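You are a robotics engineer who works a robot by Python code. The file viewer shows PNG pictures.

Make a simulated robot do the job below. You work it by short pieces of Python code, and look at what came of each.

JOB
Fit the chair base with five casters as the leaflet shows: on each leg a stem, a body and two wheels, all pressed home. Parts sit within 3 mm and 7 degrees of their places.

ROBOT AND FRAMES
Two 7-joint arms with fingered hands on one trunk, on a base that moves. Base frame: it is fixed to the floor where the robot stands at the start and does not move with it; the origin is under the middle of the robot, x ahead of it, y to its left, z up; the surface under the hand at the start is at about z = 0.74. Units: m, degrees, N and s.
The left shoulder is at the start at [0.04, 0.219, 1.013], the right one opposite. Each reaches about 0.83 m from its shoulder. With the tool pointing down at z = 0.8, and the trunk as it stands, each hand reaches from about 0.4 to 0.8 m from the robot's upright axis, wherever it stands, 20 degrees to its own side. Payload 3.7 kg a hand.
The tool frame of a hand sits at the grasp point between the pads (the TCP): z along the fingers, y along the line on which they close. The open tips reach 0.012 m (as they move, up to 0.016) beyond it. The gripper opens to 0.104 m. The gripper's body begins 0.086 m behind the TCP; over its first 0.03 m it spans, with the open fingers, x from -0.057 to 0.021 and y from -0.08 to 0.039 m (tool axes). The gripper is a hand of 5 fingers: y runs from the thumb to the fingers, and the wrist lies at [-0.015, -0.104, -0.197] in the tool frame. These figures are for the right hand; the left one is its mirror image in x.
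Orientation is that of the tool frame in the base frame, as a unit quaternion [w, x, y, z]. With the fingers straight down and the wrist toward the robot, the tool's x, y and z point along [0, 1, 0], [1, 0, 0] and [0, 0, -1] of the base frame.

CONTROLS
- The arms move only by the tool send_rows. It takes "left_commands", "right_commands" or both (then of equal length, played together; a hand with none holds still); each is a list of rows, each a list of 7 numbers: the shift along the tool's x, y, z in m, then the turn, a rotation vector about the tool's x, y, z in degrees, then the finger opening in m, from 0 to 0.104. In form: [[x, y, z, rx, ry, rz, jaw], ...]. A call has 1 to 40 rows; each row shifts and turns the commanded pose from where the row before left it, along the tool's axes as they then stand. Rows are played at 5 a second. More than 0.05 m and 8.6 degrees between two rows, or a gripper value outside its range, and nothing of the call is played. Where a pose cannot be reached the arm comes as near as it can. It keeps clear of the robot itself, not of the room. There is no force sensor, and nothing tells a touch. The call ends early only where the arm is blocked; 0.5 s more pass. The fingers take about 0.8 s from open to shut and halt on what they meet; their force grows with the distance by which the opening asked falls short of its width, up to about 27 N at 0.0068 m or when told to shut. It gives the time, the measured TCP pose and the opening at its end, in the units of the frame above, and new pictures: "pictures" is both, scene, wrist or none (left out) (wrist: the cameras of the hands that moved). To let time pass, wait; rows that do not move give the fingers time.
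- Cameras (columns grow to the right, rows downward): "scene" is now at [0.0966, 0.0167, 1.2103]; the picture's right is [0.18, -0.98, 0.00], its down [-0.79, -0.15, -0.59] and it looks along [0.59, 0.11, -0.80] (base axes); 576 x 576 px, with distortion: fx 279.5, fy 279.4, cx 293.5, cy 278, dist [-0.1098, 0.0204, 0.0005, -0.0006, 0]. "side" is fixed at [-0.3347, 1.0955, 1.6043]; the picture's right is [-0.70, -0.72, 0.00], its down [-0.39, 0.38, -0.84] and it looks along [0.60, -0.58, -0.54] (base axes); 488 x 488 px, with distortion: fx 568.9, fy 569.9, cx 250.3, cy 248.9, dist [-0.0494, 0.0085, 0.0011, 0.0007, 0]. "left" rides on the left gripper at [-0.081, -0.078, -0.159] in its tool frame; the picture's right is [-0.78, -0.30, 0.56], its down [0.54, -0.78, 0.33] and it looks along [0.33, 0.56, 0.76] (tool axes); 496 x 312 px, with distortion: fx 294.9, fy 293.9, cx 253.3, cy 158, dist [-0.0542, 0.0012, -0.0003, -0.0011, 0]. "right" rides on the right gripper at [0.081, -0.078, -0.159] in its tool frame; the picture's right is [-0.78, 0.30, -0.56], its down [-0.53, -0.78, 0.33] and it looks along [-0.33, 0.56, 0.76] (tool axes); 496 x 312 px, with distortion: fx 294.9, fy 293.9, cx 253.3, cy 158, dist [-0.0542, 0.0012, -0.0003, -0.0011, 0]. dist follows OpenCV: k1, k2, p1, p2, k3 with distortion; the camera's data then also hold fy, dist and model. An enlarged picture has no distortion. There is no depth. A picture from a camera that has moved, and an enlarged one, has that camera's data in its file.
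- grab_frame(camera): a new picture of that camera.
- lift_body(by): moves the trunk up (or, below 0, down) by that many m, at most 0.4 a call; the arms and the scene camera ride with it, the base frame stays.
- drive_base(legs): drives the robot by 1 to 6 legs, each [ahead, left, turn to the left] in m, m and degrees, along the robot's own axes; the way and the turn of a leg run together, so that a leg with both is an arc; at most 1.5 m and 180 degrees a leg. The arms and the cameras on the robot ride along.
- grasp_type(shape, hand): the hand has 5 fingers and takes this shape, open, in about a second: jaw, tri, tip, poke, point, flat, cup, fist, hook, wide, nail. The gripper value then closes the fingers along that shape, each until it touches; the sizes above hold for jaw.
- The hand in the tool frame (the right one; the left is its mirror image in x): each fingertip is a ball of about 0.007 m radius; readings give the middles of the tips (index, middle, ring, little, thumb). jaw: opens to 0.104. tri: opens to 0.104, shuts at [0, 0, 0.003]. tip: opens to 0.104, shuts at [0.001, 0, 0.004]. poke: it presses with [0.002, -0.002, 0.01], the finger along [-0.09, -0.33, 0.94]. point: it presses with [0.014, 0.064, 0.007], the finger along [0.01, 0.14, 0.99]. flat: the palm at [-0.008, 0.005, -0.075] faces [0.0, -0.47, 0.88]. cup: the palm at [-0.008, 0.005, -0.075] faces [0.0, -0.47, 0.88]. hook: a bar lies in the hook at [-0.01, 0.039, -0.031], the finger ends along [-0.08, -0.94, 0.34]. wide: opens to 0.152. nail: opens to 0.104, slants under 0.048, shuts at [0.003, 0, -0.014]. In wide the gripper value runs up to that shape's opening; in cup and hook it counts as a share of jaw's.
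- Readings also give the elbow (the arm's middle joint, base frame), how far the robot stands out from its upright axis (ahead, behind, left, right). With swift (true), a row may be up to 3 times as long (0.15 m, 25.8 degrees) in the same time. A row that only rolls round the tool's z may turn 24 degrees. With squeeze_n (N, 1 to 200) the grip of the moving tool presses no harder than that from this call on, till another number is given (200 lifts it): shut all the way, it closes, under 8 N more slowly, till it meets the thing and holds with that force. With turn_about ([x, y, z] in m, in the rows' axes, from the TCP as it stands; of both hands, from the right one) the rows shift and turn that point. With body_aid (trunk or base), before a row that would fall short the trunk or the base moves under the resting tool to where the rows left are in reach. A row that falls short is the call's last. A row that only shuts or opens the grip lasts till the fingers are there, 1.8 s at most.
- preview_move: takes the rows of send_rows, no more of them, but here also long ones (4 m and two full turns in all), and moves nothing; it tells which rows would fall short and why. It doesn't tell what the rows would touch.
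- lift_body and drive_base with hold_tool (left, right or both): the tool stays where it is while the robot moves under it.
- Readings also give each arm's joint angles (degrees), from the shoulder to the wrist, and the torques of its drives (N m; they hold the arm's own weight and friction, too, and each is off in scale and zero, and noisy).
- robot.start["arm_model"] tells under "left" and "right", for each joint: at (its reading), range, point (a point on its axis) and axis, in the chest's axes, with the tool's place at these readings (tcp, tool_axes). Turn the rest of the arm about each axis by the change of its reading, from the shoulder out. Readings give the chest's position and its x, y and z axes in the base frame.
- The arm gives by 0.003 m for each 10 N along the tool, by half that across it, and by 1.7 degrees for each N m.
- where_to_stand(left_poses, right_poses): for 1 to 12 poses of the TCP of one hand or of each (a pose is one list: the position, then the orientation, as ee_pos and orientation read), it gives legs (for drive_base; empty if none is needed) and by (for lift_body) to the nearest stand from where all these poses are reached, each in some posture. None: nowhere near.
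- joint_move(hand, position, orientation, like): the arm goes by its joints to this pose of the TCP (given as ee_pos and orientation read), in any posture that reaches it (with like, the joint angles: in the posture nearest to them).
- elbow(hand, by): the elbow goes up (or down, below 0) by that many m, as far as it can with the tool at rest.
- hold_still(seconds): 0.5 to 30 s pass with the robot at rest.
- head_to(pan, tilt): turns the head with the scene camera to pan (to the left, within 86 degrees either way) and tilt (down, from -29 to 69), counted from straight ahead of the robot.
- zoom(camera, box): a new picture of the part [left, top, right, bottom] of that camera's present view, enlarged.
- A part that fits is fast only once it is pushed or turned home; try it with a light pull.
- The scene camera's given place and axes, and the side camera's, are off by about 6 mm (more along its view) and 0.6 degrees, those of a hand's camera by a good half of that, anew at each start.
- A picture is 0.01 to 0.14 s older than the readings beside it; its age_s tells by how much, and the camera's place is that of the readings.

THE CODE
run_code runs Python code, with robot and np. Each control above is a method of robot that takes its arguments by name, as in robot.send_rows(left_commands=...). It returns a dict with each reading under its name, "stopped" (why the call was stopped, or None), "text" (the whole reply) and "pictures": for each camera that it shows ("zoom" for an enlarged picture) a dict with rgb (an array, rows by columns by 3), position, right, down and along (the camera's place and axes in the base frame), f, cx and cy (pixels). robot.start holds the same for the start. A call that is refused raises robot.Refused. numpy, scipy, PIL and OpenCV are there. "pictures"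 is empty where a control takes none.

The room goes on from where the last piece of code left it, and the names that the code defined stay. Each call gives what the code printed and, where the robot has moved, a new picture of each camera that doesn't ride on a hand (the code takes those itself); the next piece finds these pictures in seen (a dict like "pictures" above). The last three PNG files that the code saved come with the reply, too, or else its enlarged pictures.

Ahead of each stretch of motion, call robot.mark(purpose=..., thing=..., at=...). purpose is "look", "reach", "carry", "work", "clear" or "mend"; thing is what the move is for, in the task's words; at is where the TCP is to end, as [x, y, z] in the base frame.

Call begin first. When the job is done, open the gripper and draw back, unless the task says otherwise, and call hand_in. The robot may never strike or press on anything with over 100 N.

Request:
begin()

```text
The code runs in /workdir/runs/start0.
time_s: 0.0
left_ee_pos: [0.3706, 0.4176, 1.0566]
left_orientation: [0.001, 0.707, 0.707, -0.001]
left_finger_gap: 0.1037
left_shape: jaw
left_fingertips: [[-0.0056, 0.058, 0.0036], [0.011, 0.0588, 0.004], [0.0275, 0.0602, -0.0001], [0.0429, 0.0571, -0.019], [-0.0001, -0.0592, 0.0016]]
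left_joint angles: [10.4, 101.6, 29.7, 108.0, 100.6, -89.3, 23.3]
left_joint torques: [5.45, 10.24, 5.85, -0.86, -0.52, 0.82, 0.11]
left_elbow: [0.0416, 0.5294, 1.0861]
right_ee_pos: [0.4243, 0.0346, 1.0645]
right_orientation: [0.001, 0.706, 0.708, -0.001]
right_finger_gap: 0.1036
right_shape: jaw
right_fingertips: [[0.0054, 0.058, 0.0032], [-0.0118, 0.0592, 0.0037], [-0.0278, 0.0593, 0.0003], [-0.0436, 0.0571, -0.0197], [-0.0001, -0.0594, 0.0021]]
right_joint angles: [121.4, 11.4, -77.5, 94.5, -94.7, 101.6, -98.0]
right_joint torques: [14.57, 1.88, 6.39, -3.85, -0.79, 0.04, 0.29]
right_elbow: [0.3055, -0.2605, 1.1802]
trunk travel left (down, up): [-0.25, 0.221]
robot x, y, heading: [-0.0013, 0.0009, 0.0]
stands out: [0.501, 0.419, 0.599, 0.321]
chest position: [0.0006, 0.0022, 1.0113]
chest axes: [[1.0, 0.0, -0.0006], [0.0, 1.0, -0.002], [0.0006, 0.002, 1.0]]
head pan, tilt: [10.6, 53.4]
at 0 s; pictures: scene, side
```

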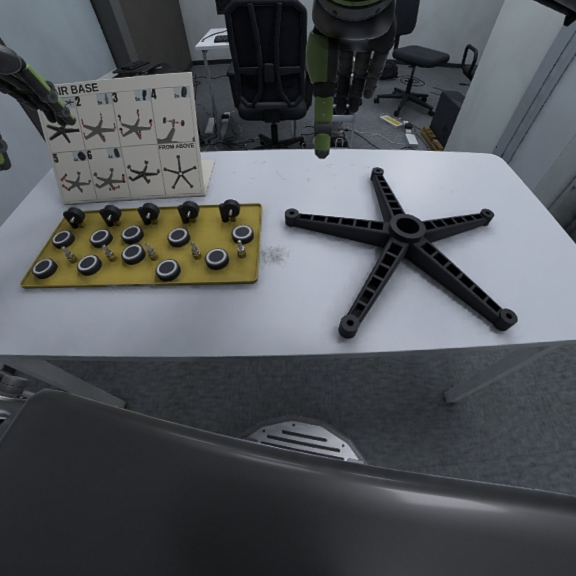

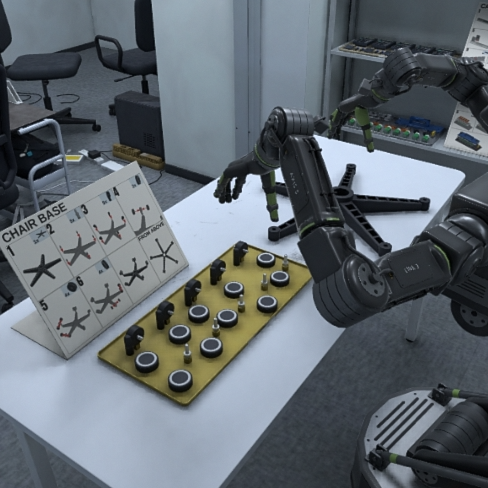

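```python
from PIL import Image
import cv2, os, json
print(robot.start.keys())
def save(p,name,scale=1):
    im=Image.fromarray(np.asarray(p['rgb']).astype(np.uint8))
    if scale!=1: im=im.resize((int(im.width*scale),int(im.height*scale)),Image.LANCZOS)
    im.save(name)
z=robot.zoom(camera='scene',box=[35,55,215,235])
print(z['text'])
p=z['pictures']['zoom']; print({k:v for k,v in p.items() if k!='rgb'},p['rgb'].shape)
save(p,'a.png',1.5)
z=robot.zoom(camera='side',box=[0,160,200,360])
save(z['pictures']['zoom'],'b.png',1.5)
print(robot.start['arm_model'])
```

```text
dict_keys(['stopped', 'text', 'time_s', 'left_ee_pos', 'left_orientation', 'left_finger_gap', 'left_shape', 'left_fingertips', 'left_joint angles', 'left_joint torques', 'left_elbow', 'right_ee_pos', 'right_orientation', 'right_finger_gap', 'right_shape', 'right_fingertips', 'right_joint angles', 'right_joint torques', 'right_elbow', 'trunk travel left (down, up)', 'robot x, y, heading', 'stands out', 'chest position', 'chest axes', 'head pan, tilt', 'pictures', 'arm_model'])
2.62 times; it has an f, cx and cy of its own
{'position': array([0.0966, 0.0167, 1.2103]), 'right': array([ 0.1836, -0.983 ,  0.0019]), 'down': array([-0.7899, -0.1487, -0.595 ]), 'along': array([ 0.5852,  0.1077, -0.8037]), 'f': 731.5, 'cx': 783.7, 'cy': 683.9, 'age_s': 0.035} (576, 576, 3)
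{'left': {'at': [10.42, 101.57, 29.69, 107.98, 100.59, -89.31, 23.34], 'range': [[-66.0, 170.0], [-23.0, 147.0], [-147.0, 147.0], [2.0, 144.0], [-164.0, 164.0], [-115.0, 115.0], [-172.0, 172.0]], 'point': [[0.0395, 0.1485, 0.0009], [0.0395, 0.2171, 0.0011], [0.036, 0.3103, 0.02], [0.0432, 0.5257, 0.0769], [0.1166, 0.5064, 0.1354], [0.264, 0.4272, 0.2434], [0.2971, 0.4273, 0.1995]], 'axis': [[0.0, -1.0, -0.002], [0.9834, -0.0004, 0.1813], [0.0364, -0.9793, -0.1992], [0.6415, 0.1757, -0.7468], [-0.7401, 0.398, -0.5421], [-0.3164, -0.9174, -0.2415], [-0.6023, -0.0024, 0.7983]], 'slides': [False, False, False, False, False, False, False], 'tcp': [0.3685, 0.4128, 0.0461], 'tool_axes': [[0.0001, 1.0, 0.0031], [1.0, -0.0001, 0.0006], [0.0006, 0.0031, -1.0]]}, 'right': {'at': [121.42, 11.45, -77.55, 94.47, -94.66, 101.64, -98.02], 'range': [[-66.0, 170.0], [-23.0, 147.0], [-147.0, 147.0], [2.0, 144.0], [-164.0, 164.0], [-115.0, 115.0], [-172.0, 172.0]], 'point': [[0.0395, -0.1527, 0.0003], [0.0395, -0.2212, 0.0002], [0.119, -0.2402, 0.0488], [0.3057, -0.2654, 0.168], [0.3213, -0.177, 0.2017], [0.3188, 0.0159, 0.2507], [0.3519, 0.016, 0.2068]], 'axis': [[0.0, -1.0, -0.002], [0.5218, 0.0017, -0.8531], [0.8361, -0.1995, 0.511], [-0.546, -0.213, 0.8102], [-0.0125, 0.9691, 0.2463], [-0.7905, 0.1412, -0.5959], [0.6022, 0.0025, -0.7983]], 'slides': [False, False, False, False, False, False, False], 'tcp': [0.4233, 0.0315, 0.0536], 'tool_axes': [[-0.0001, 1.0, 0.003], [1.0, 0.0001, 0.0005], [0.0005, 0.003, -1.0]]}}
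at 0 s; pictures: a.png, b.png
```

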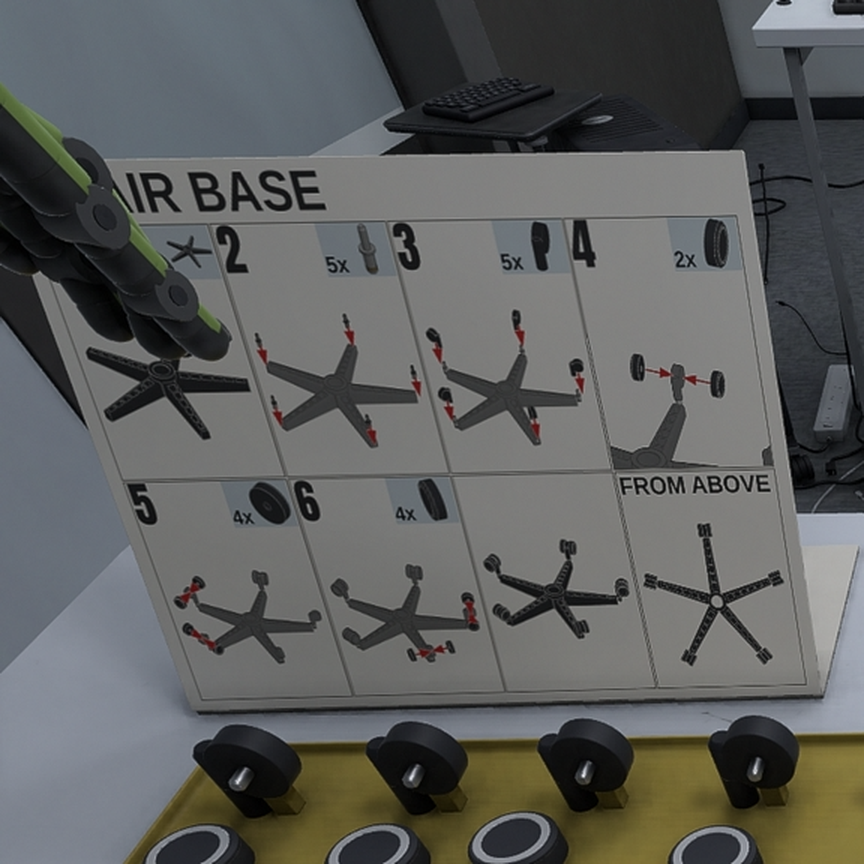

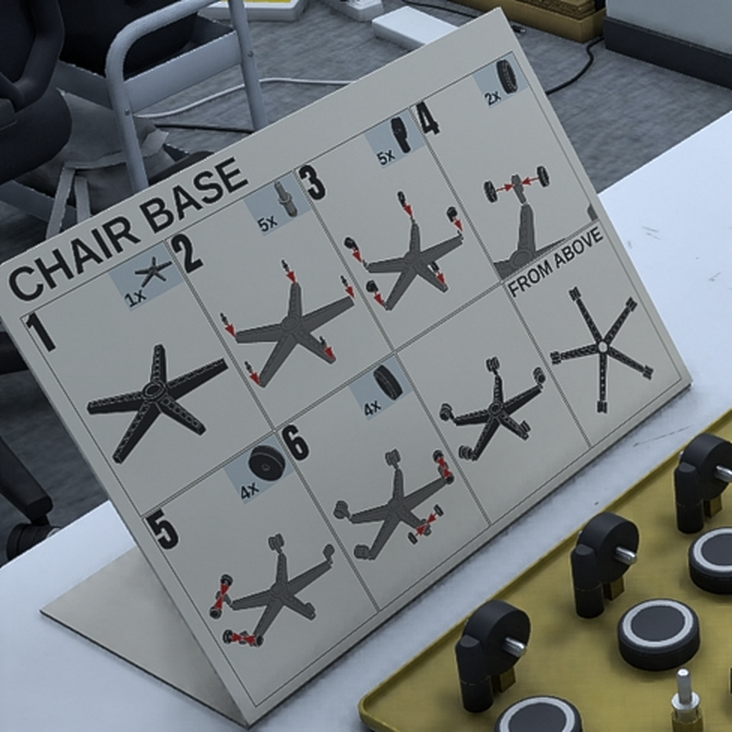

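```python
def zs(cam,box,name=None,scale=1.5):
    z=robot.zoom(camera=cam,box=[int(b) for b in box]); p=z['pictures']['zoom']
    if name: save(p,name,scale)
    return p
zs('scene',[110,80,170,140],'a.png')
zs('scene',[145,80,205,140],'b.png')
zs('scene',[125,138,205,200],'c.png')
```

```text
at 0 s; pictures: a.png, b.png, c.png
```

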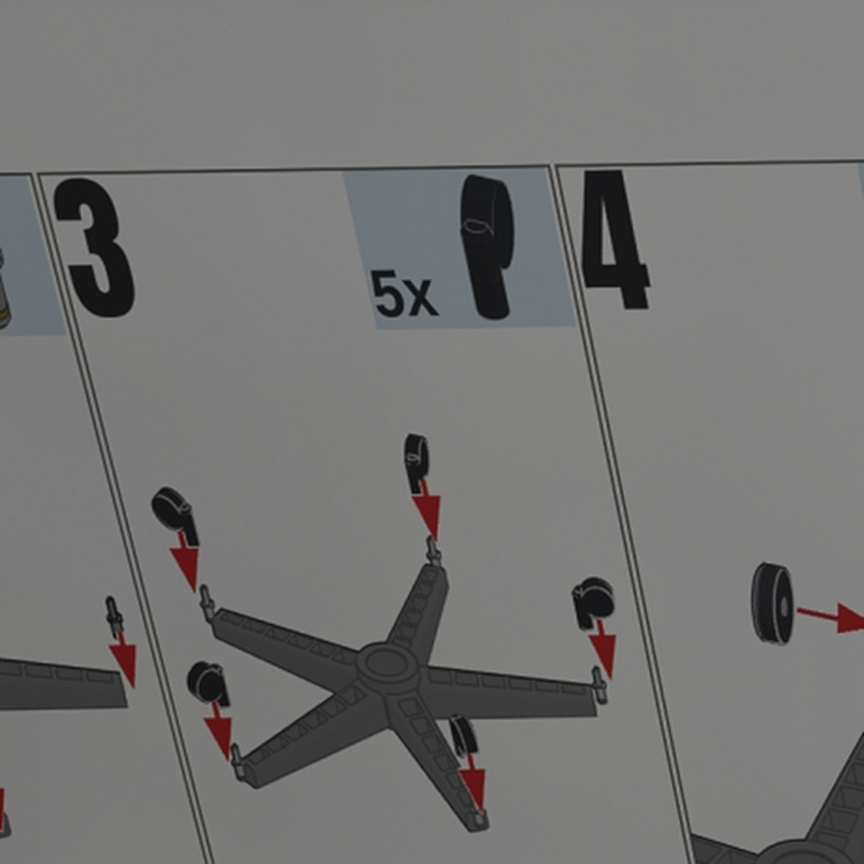

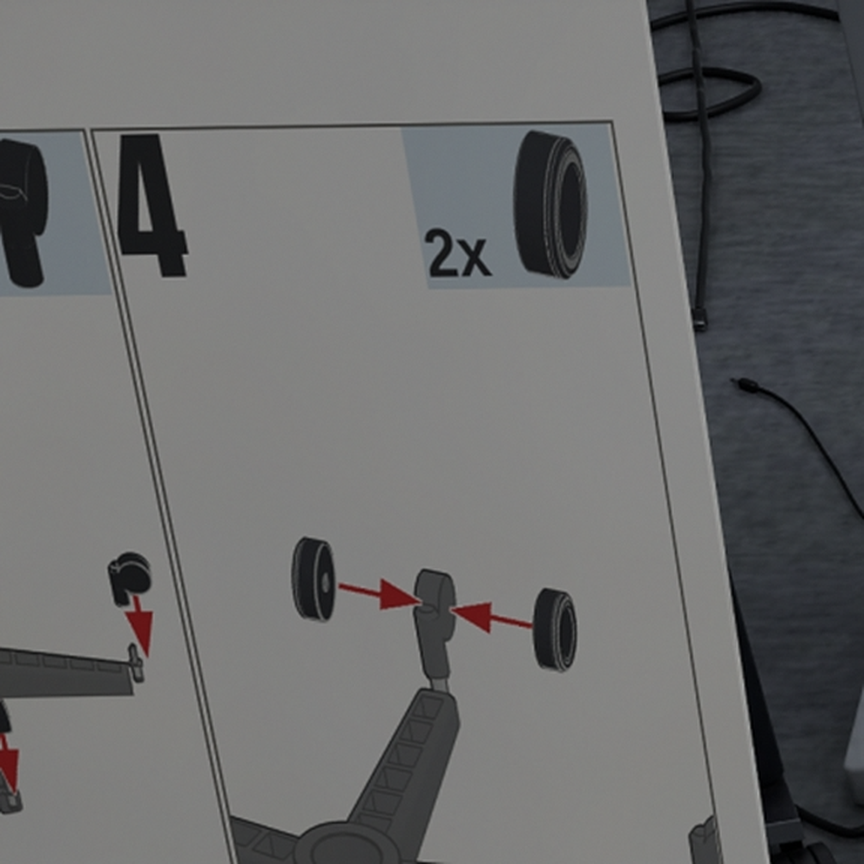

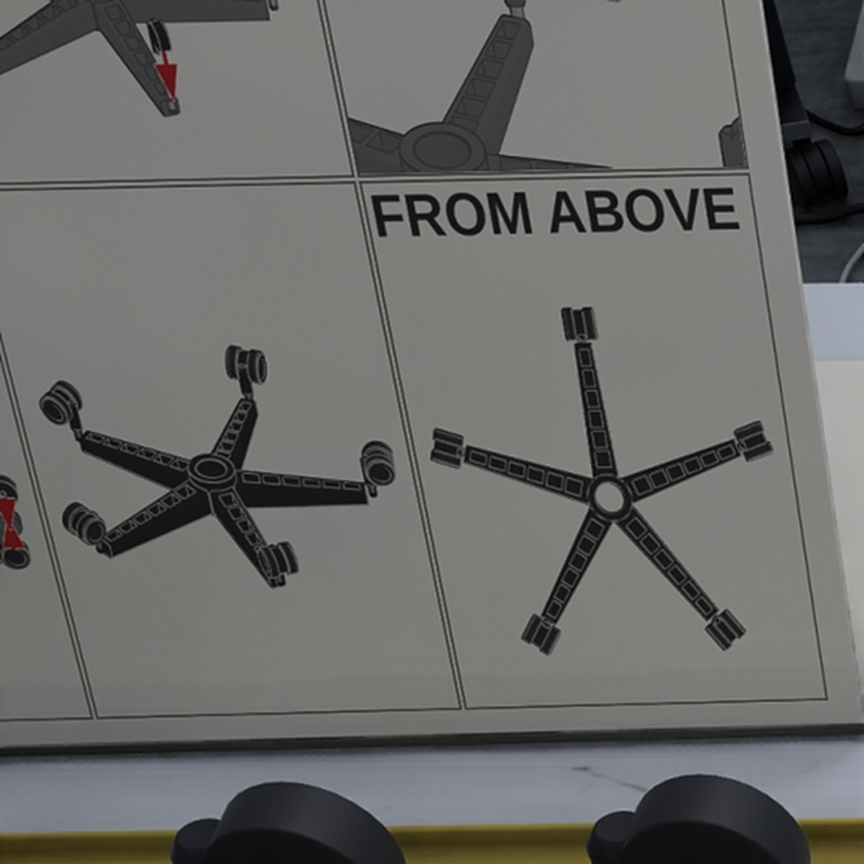

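```python
zs('scene',[150,180,270,300],'a.png')
zs('scene',[20,180,150,310],'b.png')
zs('scene',[275,130,525,380],'c.png')
```

```text
at 0 s; pictures: a.png, b.png, c.png
```

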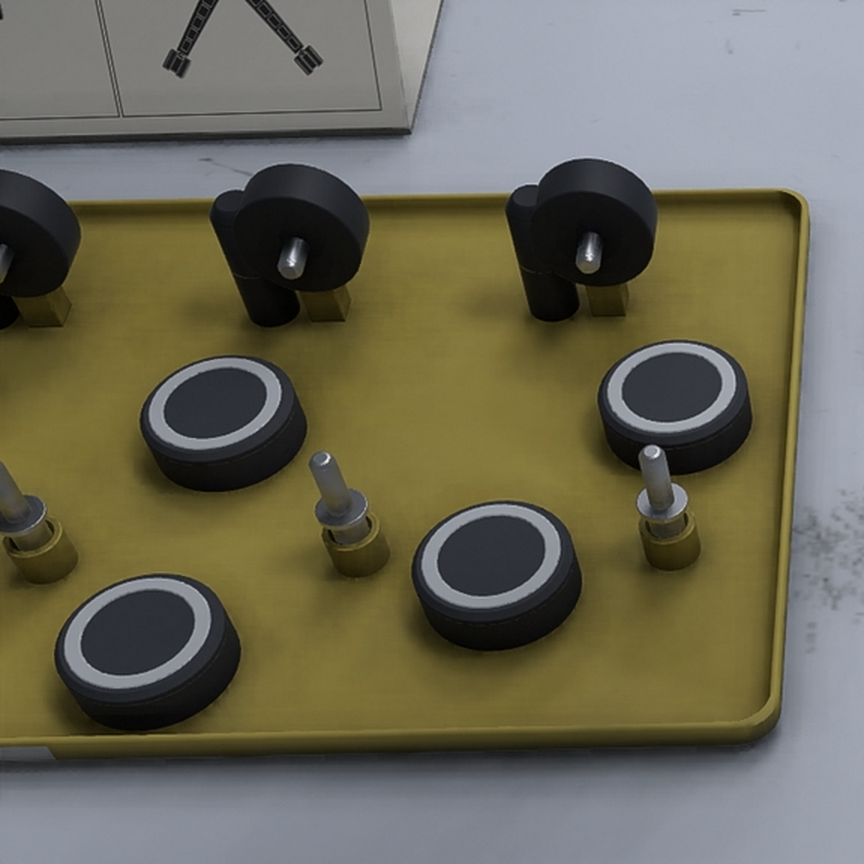

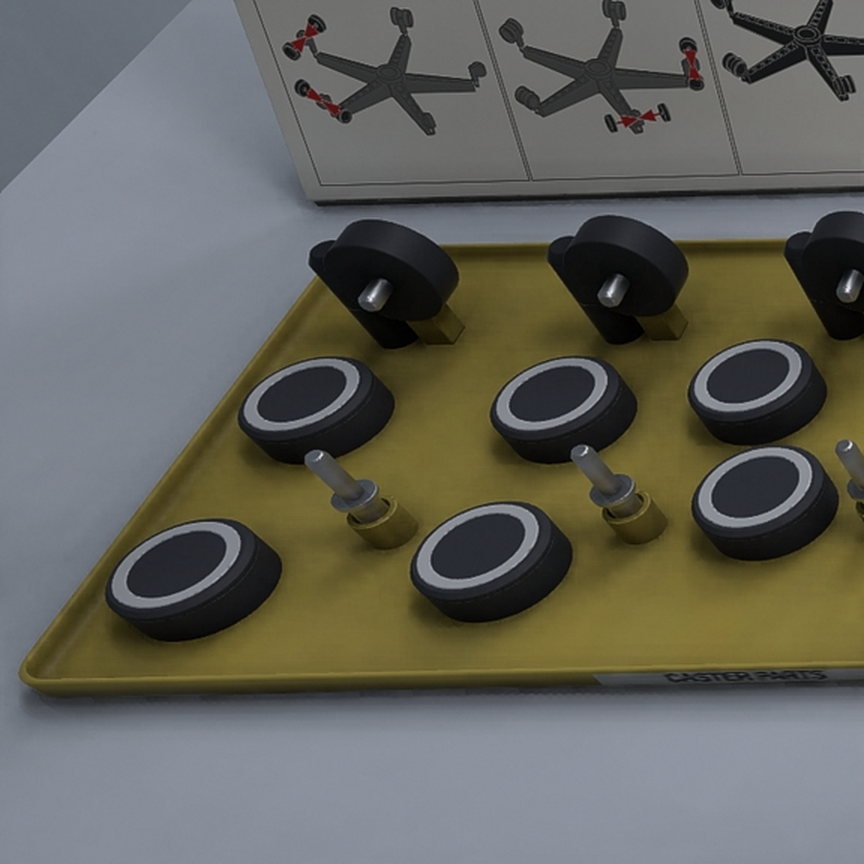

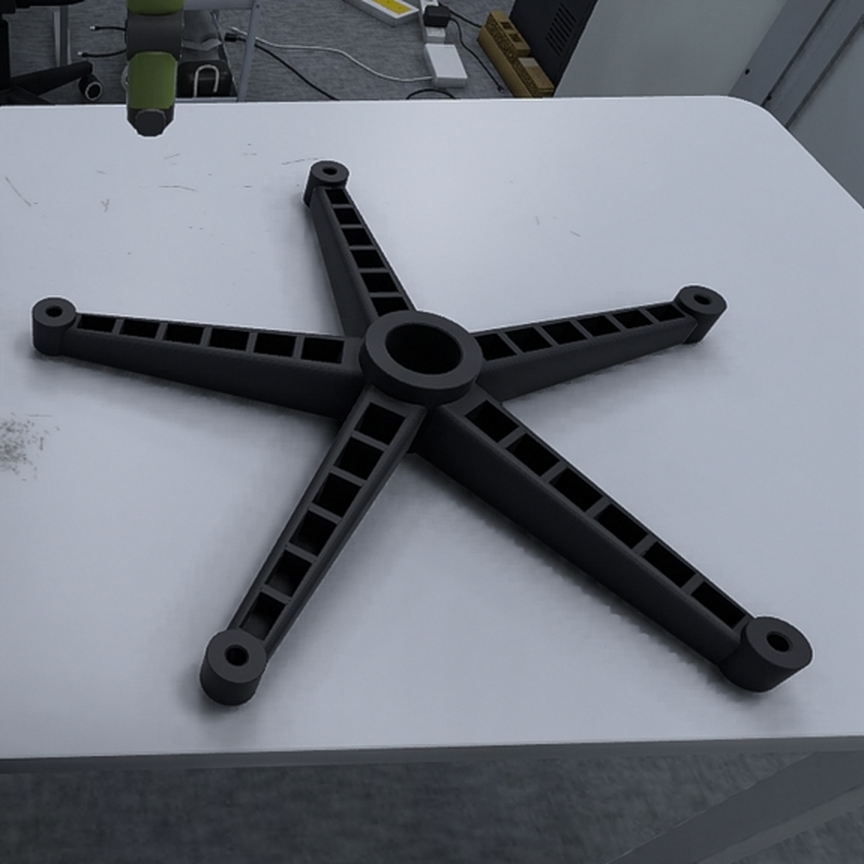

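```python
zs('side',[110,295,230,415],'a.png',1.8)
zs('side',[195,225,315,345],'b.png',1.8)
zs('side',[260,120,440,300],'c.png',1.8)
```

```text
at 0 s; pictures: a.png, b.png, c.png
```

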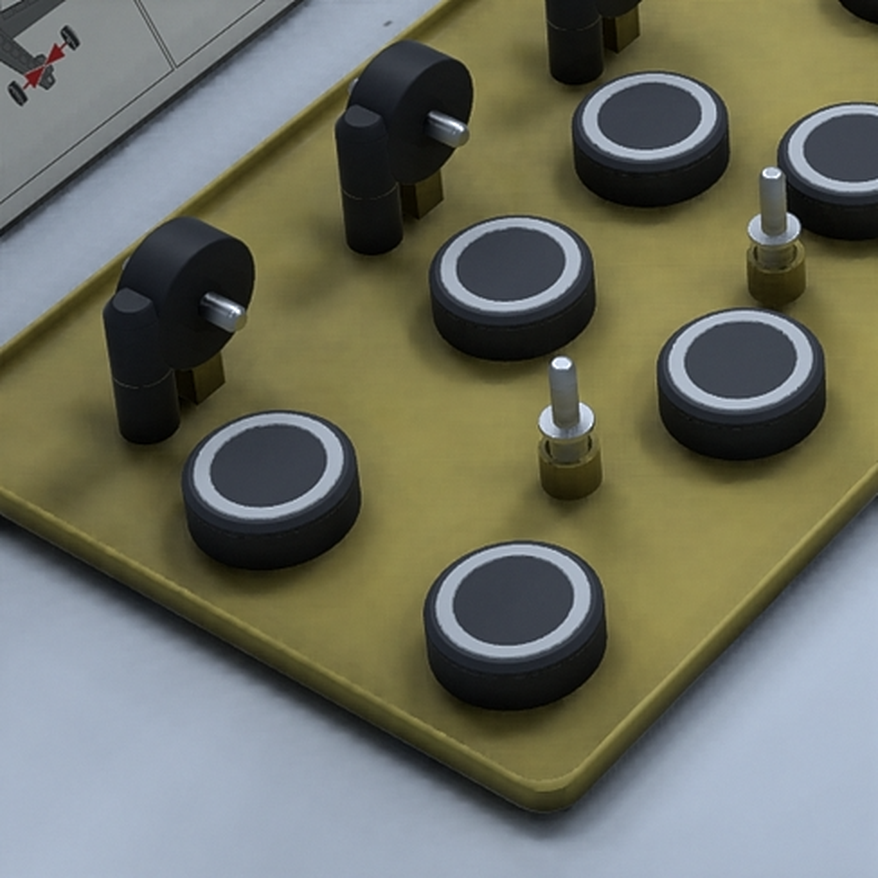

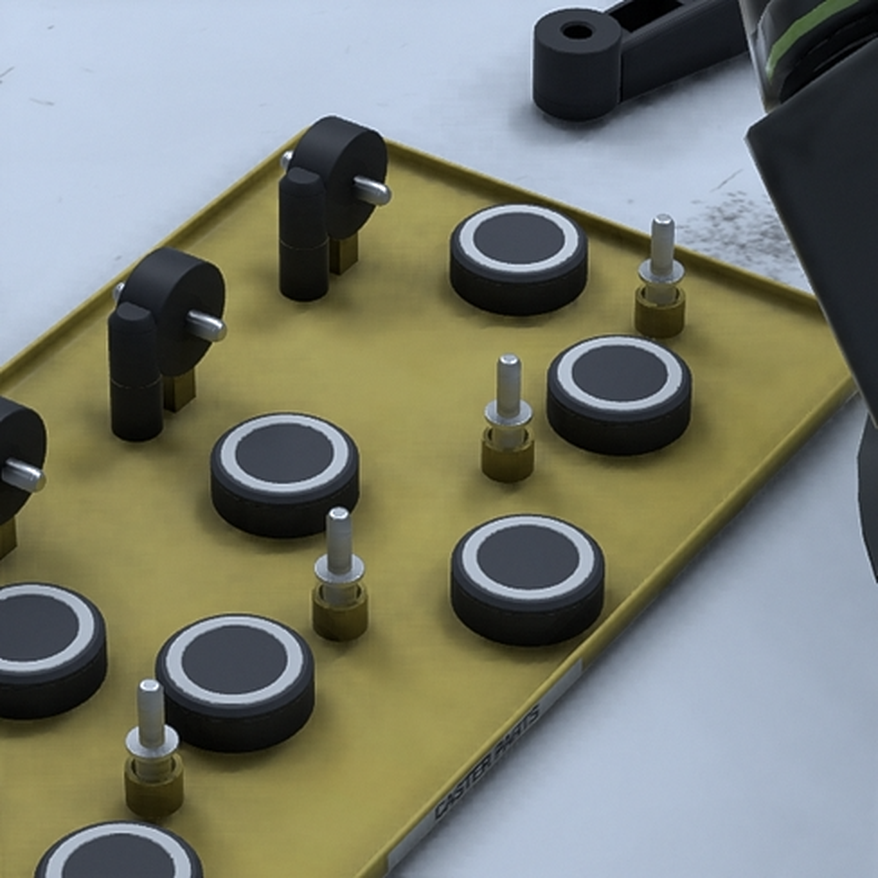

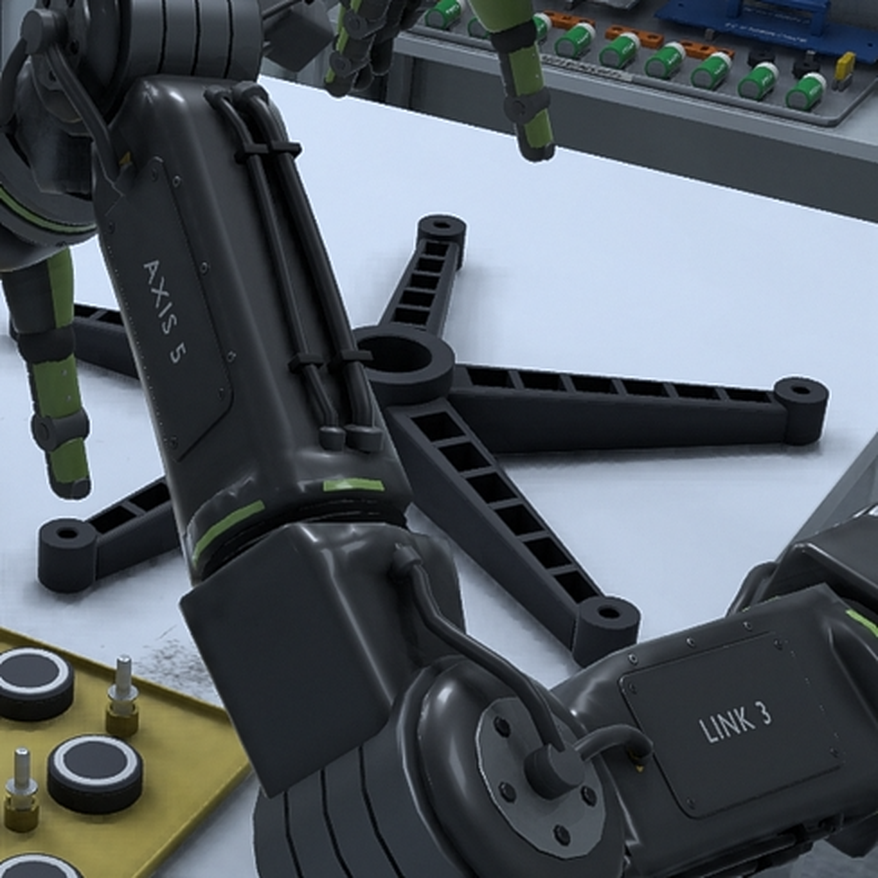

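```python
l=robot.grab_frame(camera='left'); r=robot.grab_frame(camera='right')
print(l['text'])
pl=l['pictures']['left']; pr=r['pictures']['right']
print({k:v for k,v in pl.items() if k!='rgb'})
print({k:v for k,v in pr.items() if k!='rgb'})
save(pl,'a.png',2); save(pr,'b.png',2)
print({k:v for k,v in robot.start['pictures']['scene'].items() if k!='rgb'})
print({k:v for k,v in robot.start['pictures']['side'].items() if k!='rgb'})
print([m for m in dir(robot) if not m.startswith('_')])
```

```text
taken
{'position': array([0.2913, 0.3367, 1.2166]), 'right': array([-0.2962, -0.7769, -0.5556]), 'down': array([-0.7774,  0.534 , -0.3322]), 'along': array([ 0.5548,  0.3336, -0.7621]), 'f': 294.9, 'cx': 253.3, 'cy': 158.0, 'fy': 293.9, 'dist': array([-0.0542,  0.0012, -0.0003, -0.0011,  0.    ]), 'model': 'radial', 'age_s': 0.036}
{'position': array([0.3445, 0.1157, 1.2241]), 'right': array([ 0.2951, -0.7758,  0.5577]), 'down': array([-0.7766, -0.5348, -0.333 ]), 'along': array([ 0.5566, -0.3349, -0.7603]), 'f': 294.9, 'cx': 253.3, 'cy': 158.0, 'fy': 293.9, 'dist': array([-0.0542,  0.0012, -0.0003, -0.0011,  0.    ]), 'model': 'radial', 'age_s': 0.043}
{'position': array([0.0966, 0.0167, 1.2103]), 'right': array([ 0.1836, -0.983 ,  0.0019]), 'down': array([-0.7899, -0.1487, -0.595 ]), 'along': array([ 0.5852,  0.1077, -0.8037]), 'f': 279.5, 'cx': 293.5, 'cy': 278.0, 'fy': 279.4, 'dist': array([-0.1098,  0.0204,  0.0005, -0.0006,  0.    ]), 'model': 'radial', 'age_s': 0.035}
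{'position': array([-0.3347,  1.0955,  1.6043]), 'right': array([-0.6968, -0.7173,  0.    ]), 'down': array([-0.3908,  0.3796, -0.8385]), 'along': array([ 0.6015, -0.5843, -0.5448]), 'f': 568.9, 'cx': 250.3, 'cy': 248.9, 'fy': 569.9, 'dist': array([-0.0494,  0.0085,  0.0011,  0.0007,  0.    ]), 'model': 'radial', 'age_s': 0.05}
['Refused', 'start']
at 0 s; pictures: a.png, b.png
```

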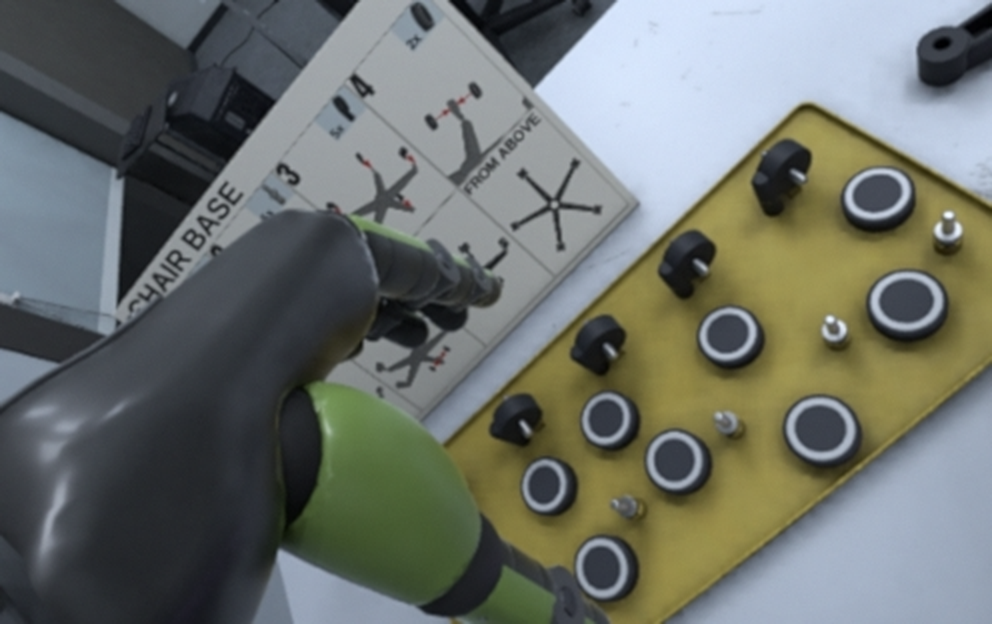

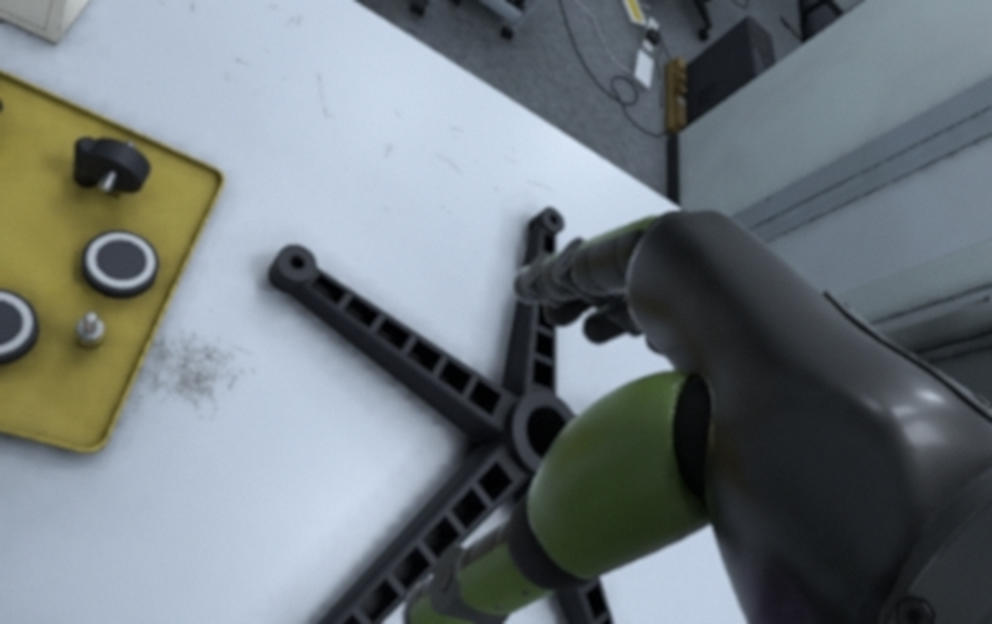

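```python
zs('scene',[72,85,127,140],'a.png')
zs('scene',[212,195,262,262],'b.png')
zs('side',[115,318,195,398],'c.png',1.8)
```

```text
at 0 s; pictures: a.png, b.png, c.png
```

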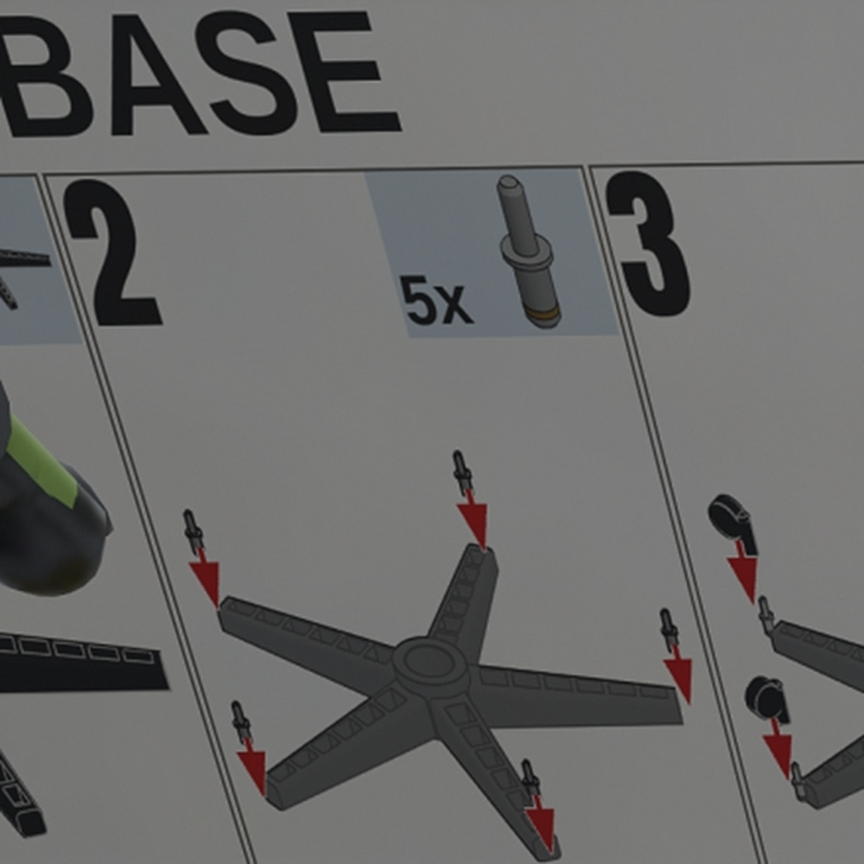

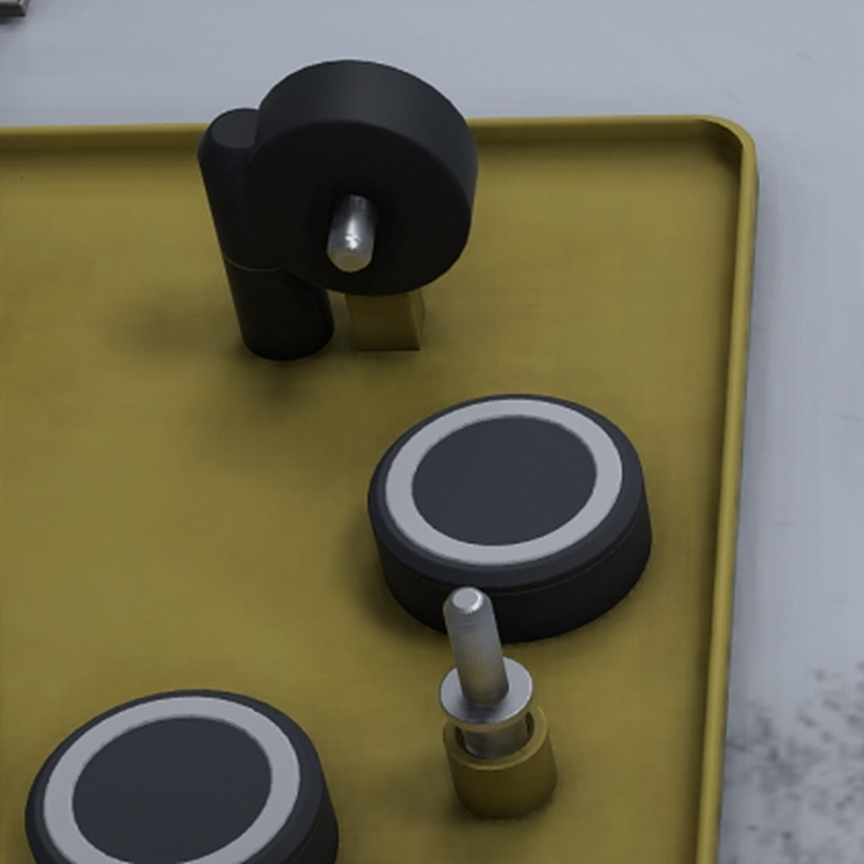

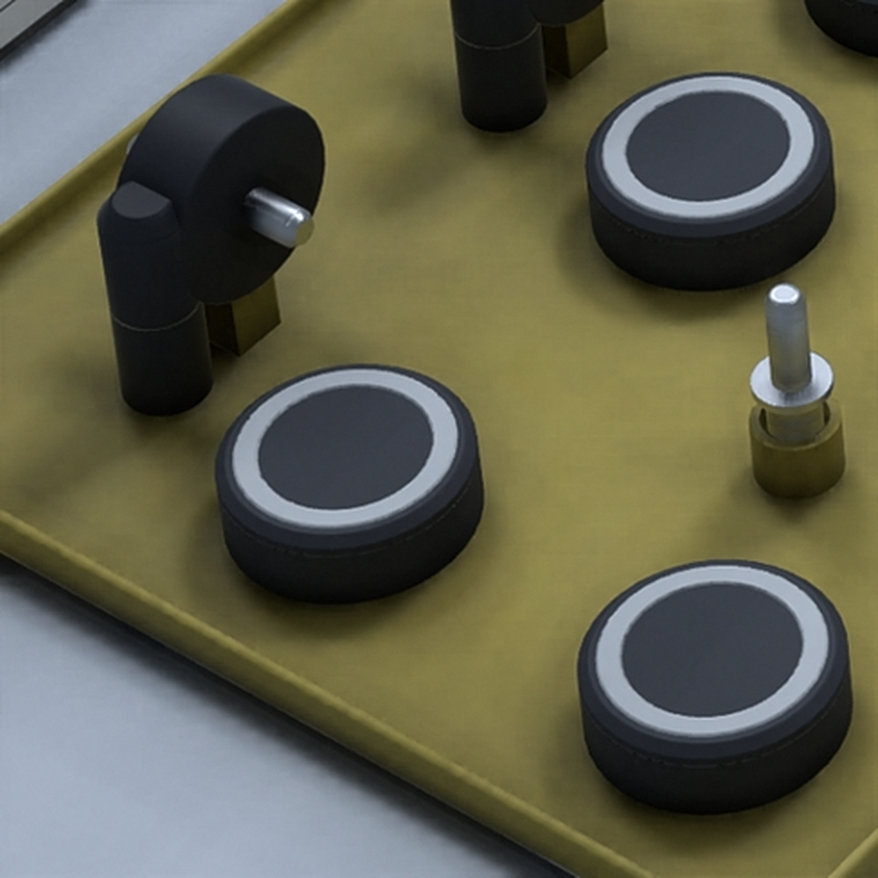

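```python
from scipy.spatial.transform import Rotation as Rot, Slerp
from scipy.optimize import least_squares
np.set_printoptions(precision=4,suppress=True,linewidth=160)
def camR(p):
    R=np.array([p['right'],p['down'],p['along']],float).T
    U,S,Vt=np.linalg.svd(R); return U@Vt
def Kof(p): return np.array([[p['f'],0,p['cx']],[0,p.get('fy',p['f']),p['cy']],[0,0,1.]])
def ray0(p,uv):
    uv=np.array(uv,float).reshape(-1,1,2)
    d=p.get('dist',None)
    if d is None: n=(uv.reshape(-1,2)-[p['cx'],p['cy']])/p['f']
    else: n=cv2.undistortPointsIter(uv,Kof(p),np.array(d,float),None,None,(3,50,1e-9)).reshape(-1,2)
    return np.c_[n,np.ones(len(n))]
def bp0(p,uv,z):
    d=ray0(p,uv)@camR(p).T; o=np.array(p['position'])
    return o+d*((z-o[2])/d[:,2])[:,None]
def tri0(obs):
    A=np.zeros((3,3));b=np.zeros(3)
    for p,uv in obs:
        d=(ray0(p,uv)@camR(p).T)[0]; d/=np.linalg.norm(d); M=np.eye(3)-np.outer(d,d)
        A+=M;b+=M@np.array(p['position'])
    return np.linalg.solve(A,b)
S=robot.start['pictures']['scene']; D=robot.start['pictures']['side']
for n,uv in dict(A=(291.5,213.5),B=(377,170.5),C=(487,212),Dd=(509,316),E=(348.5,324.5),hub=(406,224)).items():
    print(n,bp0(S,uv,0.775))
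print(tri0([(S,(291.5,213.5)),(D,(273.6,229.3)),(pl,(470.5,22)),(pr,(149,131))]))
for uv in [(64,237),(44,267),(100,237),(89,263),(132,233),(133,252),(178,235),(168,268),(217,257),(243,232)]:
    print(bp0(S,uv,0.762))
print(bp0(S,[(0,355),(300,352),(570,342),(500,154),(205,151)],0.74))
z=robot.zoom(camera='left',box=[340,20,496,176]); print(z['text'], z['pictures']['zoom']['rgb'].shape)
save(z['pictures']['zoom'],'a.png',2)
z=robot.zoom(camera='right',box=[20,50,176,206]); print(z['text'], z['pictures']['zoom']['rgb'].shape)
save(z['pictures']['zoom'],'b.png',2)
```

```text
A [[0.5985 0.1144 0.775 ]]
B [[ 0.828  -0.0871  0.775 ]]
C [[ 0.7098 -0.3698  0.775 ]]
Dd [[ 0.4013 -0.3398  0.775 ]]
E [[ 0.3324 -0.0373  0.775 ]]
hub [[ 0.6157 -0.1535  0.775 ]]
[0.5868 0.1124 0.7888]
[[0.4422 0.6495 0.762 ]]
[[0.3499 0.6334 0.762 ]]
[[0.4575 0.5515 0.762 ]]
[[0.3802 0.528  0.762 ]]
[[0.4828 0.4768 0.762 ]]
[[0.4279 0.4414 0.762 ]]
[[0.4951 0.361  0.762 ]]
[[0.4001 0.3399 0.762 ]]
[[0.4476 0.2472 0.762 ]]
[[0.5304 0.2144 0.762 ]]
[[ 0.1539  0.6003  0.74  ]
 [ 0.2817  0.0387  0.74  ]
 [ 0.3858 -0.4876  0.74  ]
 [ 1.1172 -0.5436  0.74  ]
 [ 0.9011  0.465   0.74  ]]
1.88 times; it has an f, cx and cy of its own (312, 496, 3)
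1.91 times; it has an f, cx and cy of its own (312, 496, 3)
at 0 s; pictures: a.png, b.png
```

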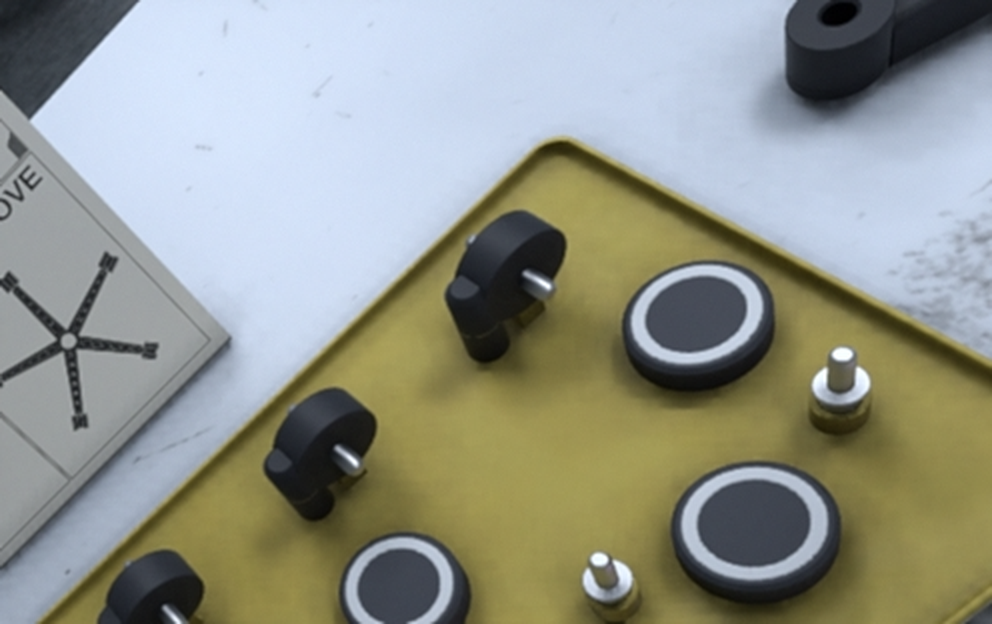

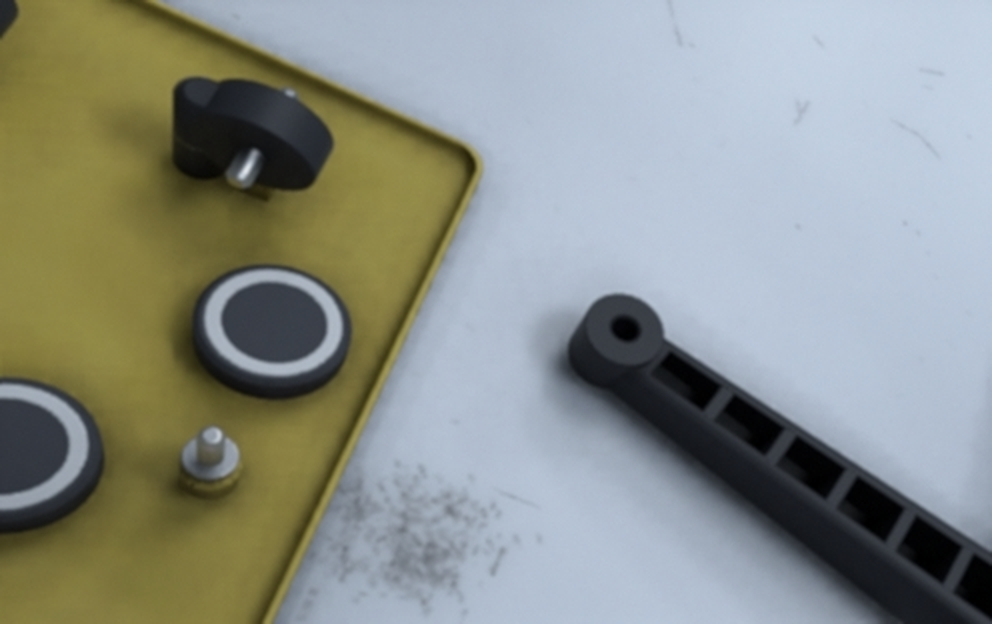

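```python
from scipy.ndimage import map_coordinates, gaussian_filter
from PIL import ImageDraw
CAL={c:np.zeros(6) for c in ['scene','side','left','right']}
SIZE={'scene':(576,576),'side':(488,488),'left':(496,312),'right':(496,312)}
def pose(p,cal=None):
    c=(cal or CAL)[p['cam']]
    if '_R' not in p: p['_R']=camR(p)
    R=p['_R']
    return R@Rot.from_rotvec(c[3:]).as_matrix(), np.array(p['position'])+R@c[:3]
def proj(p,P,cal=None,nominal=False):
    R,o=pose(p,cal)
    q=(np.atleast_2d(P)-o)@R
    n=q[:,:2]/q[:,2:]
    d=p.get('dist',None)
    if d is not None:
        r2=(n**2).sum(1); k=1+d[0]*r2+d[1]*r2**2
        x,y=n.T
        n=np.c_[x*k+2*d[2]*x*y+d[3]*(r2+2*x*x), y*k+d[2]*(r2+2*y*y)+2*d[3]*x*y]
    return n*[p['f'],p.get('fy',p['f'])]+[p['cx'],p['cy']]
def rays(p,uv,cal=None):
    R,o=pose(p,cal); d=ray0(p,uv)@R.T
    return o,d/np.linalg.norm(d,axis=1)[:,None]
def bp(p,uv,z,cal=None):
    o,d=rays(p,uv,cal); return o+d*((z-o[2])/d[:,2])[:,None]
def tri(obs):
    A=np.zeros((3,3));b=np.zeros(3)
    for p,uv in obs:
        o,d=rays(p,uv); d=d[0]; M=np.eye(3)-np.outer(d,d); A+=M;b+=M@o
    X=np.linalg.solve(A,b)
    res=[]
    for p,uv in obs:
        o,d=rays(p,uv); d=d[0]; res.append(np.linalg.norm(np.cross(X-o,d)))
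    return X,np.array(res)
LAST={}
def grab(cam):
    r=robot.grab_frame(camera=cam); p=r['pictures'][cam]; p['cam']=cam; LAST[cam]=p; return p
def zoomat(cam,P,fac=6,fresh=False):
    if fresh or cam not in LAST: grab(cam)
    u,v=proj(LAST[cam],P)[0]; W,H=SIZE[cam]; w,h=W/fac,H/fac
    if not(0<=u<W and 0<=v<H): return None
    l=min(max(u-w/2,0),W-w); t=min(max(v-h/2,0),H-h)
    z=robot.zoom(camera=cam,box=[int(round(l)),int(round(t)),int(round(l+w)),int(round(t+h))]); p=z['pictures']['zoom']; p['cam']=cam
    return p
def circ(C,n,r,N=72,a0=0,a1=360):
    n=np.array(n,float); n/=np.linalg.norm(n)
    a=np.cross(n,[0,0,1.]) if abs(n[2])<0.9 else np.array([1.,0,0])-n*n[0]
    a/=np.linalg.norm(a); b=np.cross(n,a); t=np.radians(np.linspace(a0,a1,N,endpoint=(a1-a0<360)))
    return np.array(C)+r*(np.outer(np.cos(t),a)+np.outer(np.sin(t),b))
def gray(p,s=0.8):
    k='_g%g'%s
    if k not in p: p[k]=gaussian_filter(np.asarray(p['rgb'],float).mean(2),s)
    return p[k]
def mosaic(ims,name,cols=3,scale=1):
    ims=[Image.fromarray(np.asarray(i['rgb']).astype(np.uint8)) if isinstance(i,dict) else i for i in ims if i is not None]
    if scale!=1: ims=[i.resize((int(i.width*scale),int(i.height*scale)),Image.LANCZOS) for i in ims]
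    w=max(i.width for i in ims); h=max(i.height for i in ims); rows=(len(ims)+cols-1)//cols
    M=Image.new('RGB',(w*min(cols,len(ims)),h*rows))
    for k,i in enumerate(ims): M.paste(i,((k%cols)*w,(k//cols)*h))
    M.save(name)
def view(p,pts3=(),pts2=(),center=None,half=None,scale=2,gamma=1.0,col=((255,0,0),(0,255,0),(0,200,255),(255,255,0),(255,0,255))):
    a=np.asarray(p['rgb'],float)
    if gamma!=1: a=255*(a/255)**gamma
    im=Image.fromarray(a.astype(np.uint8)); x0=y0=0
    if center is not None:
        c=proj(p,center)[0] if len(center)==3 else center
        x0,y0=int(c[0]-half),int(c[1]-half); im=im.crop((x0,y0,x0+2*half,y0+2*half))
    im=im.resize((int(im.width*scale),int(im.height*scale)),Image.BICUBIC); d=ImageDraw.Draw(im)
    sets=[proj(p,P) for P in pts3]+[np.atleast_2d(q) for q in pts2]
    for k,q in enumerate(sets):
        for u,v in q:
            x=(u-x0+.5)*scale-.5;y=(v-y0+.5)*scale-.5; d.ellipse([x-.9,y-.9,x+.9,y+.9],fill=col[k%len(col)])
    return im
for c in CAL: grab(c)
W0=[bp(LAST['scene'],uv,0.762)[0] for uv in [(243,232),(217,257),(178,235),(168,268),(132,233),(133,252),(100,237),(89,263),(64,237),(44,267)]]
H0=[bp(LAST['scene'],uv,0.775)[0] for uv in [(291.5,213.5),(377,170.5),(487,212),(509,316),(348.5,324.5)]]
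ZW={};ZH={}
for c in CAL:
    for i,P in enumerate(W0): ZW[c,i]=zoomat(c,P,5)
    for i,P in enumerate(H0): ZH[c,i]=zoomat(c,P,5)
mosaic([view(ZW[c,i],[circ(W0[i],[0,0,1],0.02)],center=W0[i],half=90,scale=0.8) for c in CAL for i in range(10) if ZW[c,i]],'a.png',cols=10)
mosaic([view(ZH[c,i],[circ(H0[i],[0,0,1],0.0055,24)],center=H0[i],half=70,scale=1.5,gamma=0.6) for c in CAL for i in range(5) if ZH[c,i]],'b.png',cols=5)
print([k for k in ZW if ZW[k] is None],[k for k in ZH if ZH[k] is None])
```

```text
[('left', 9), ('right', 1), ('right', 2), ('right', 3), ('right', 4), ('right', 5), ('right', 6), ('right', 7), ('right', 8), ('right', 9)] [('left', 1), ('left', 2), ('left', 3), ('left', 4), ('right', 3), ('right', 4)]
at 0 s; pictures: a.png, b.png
```

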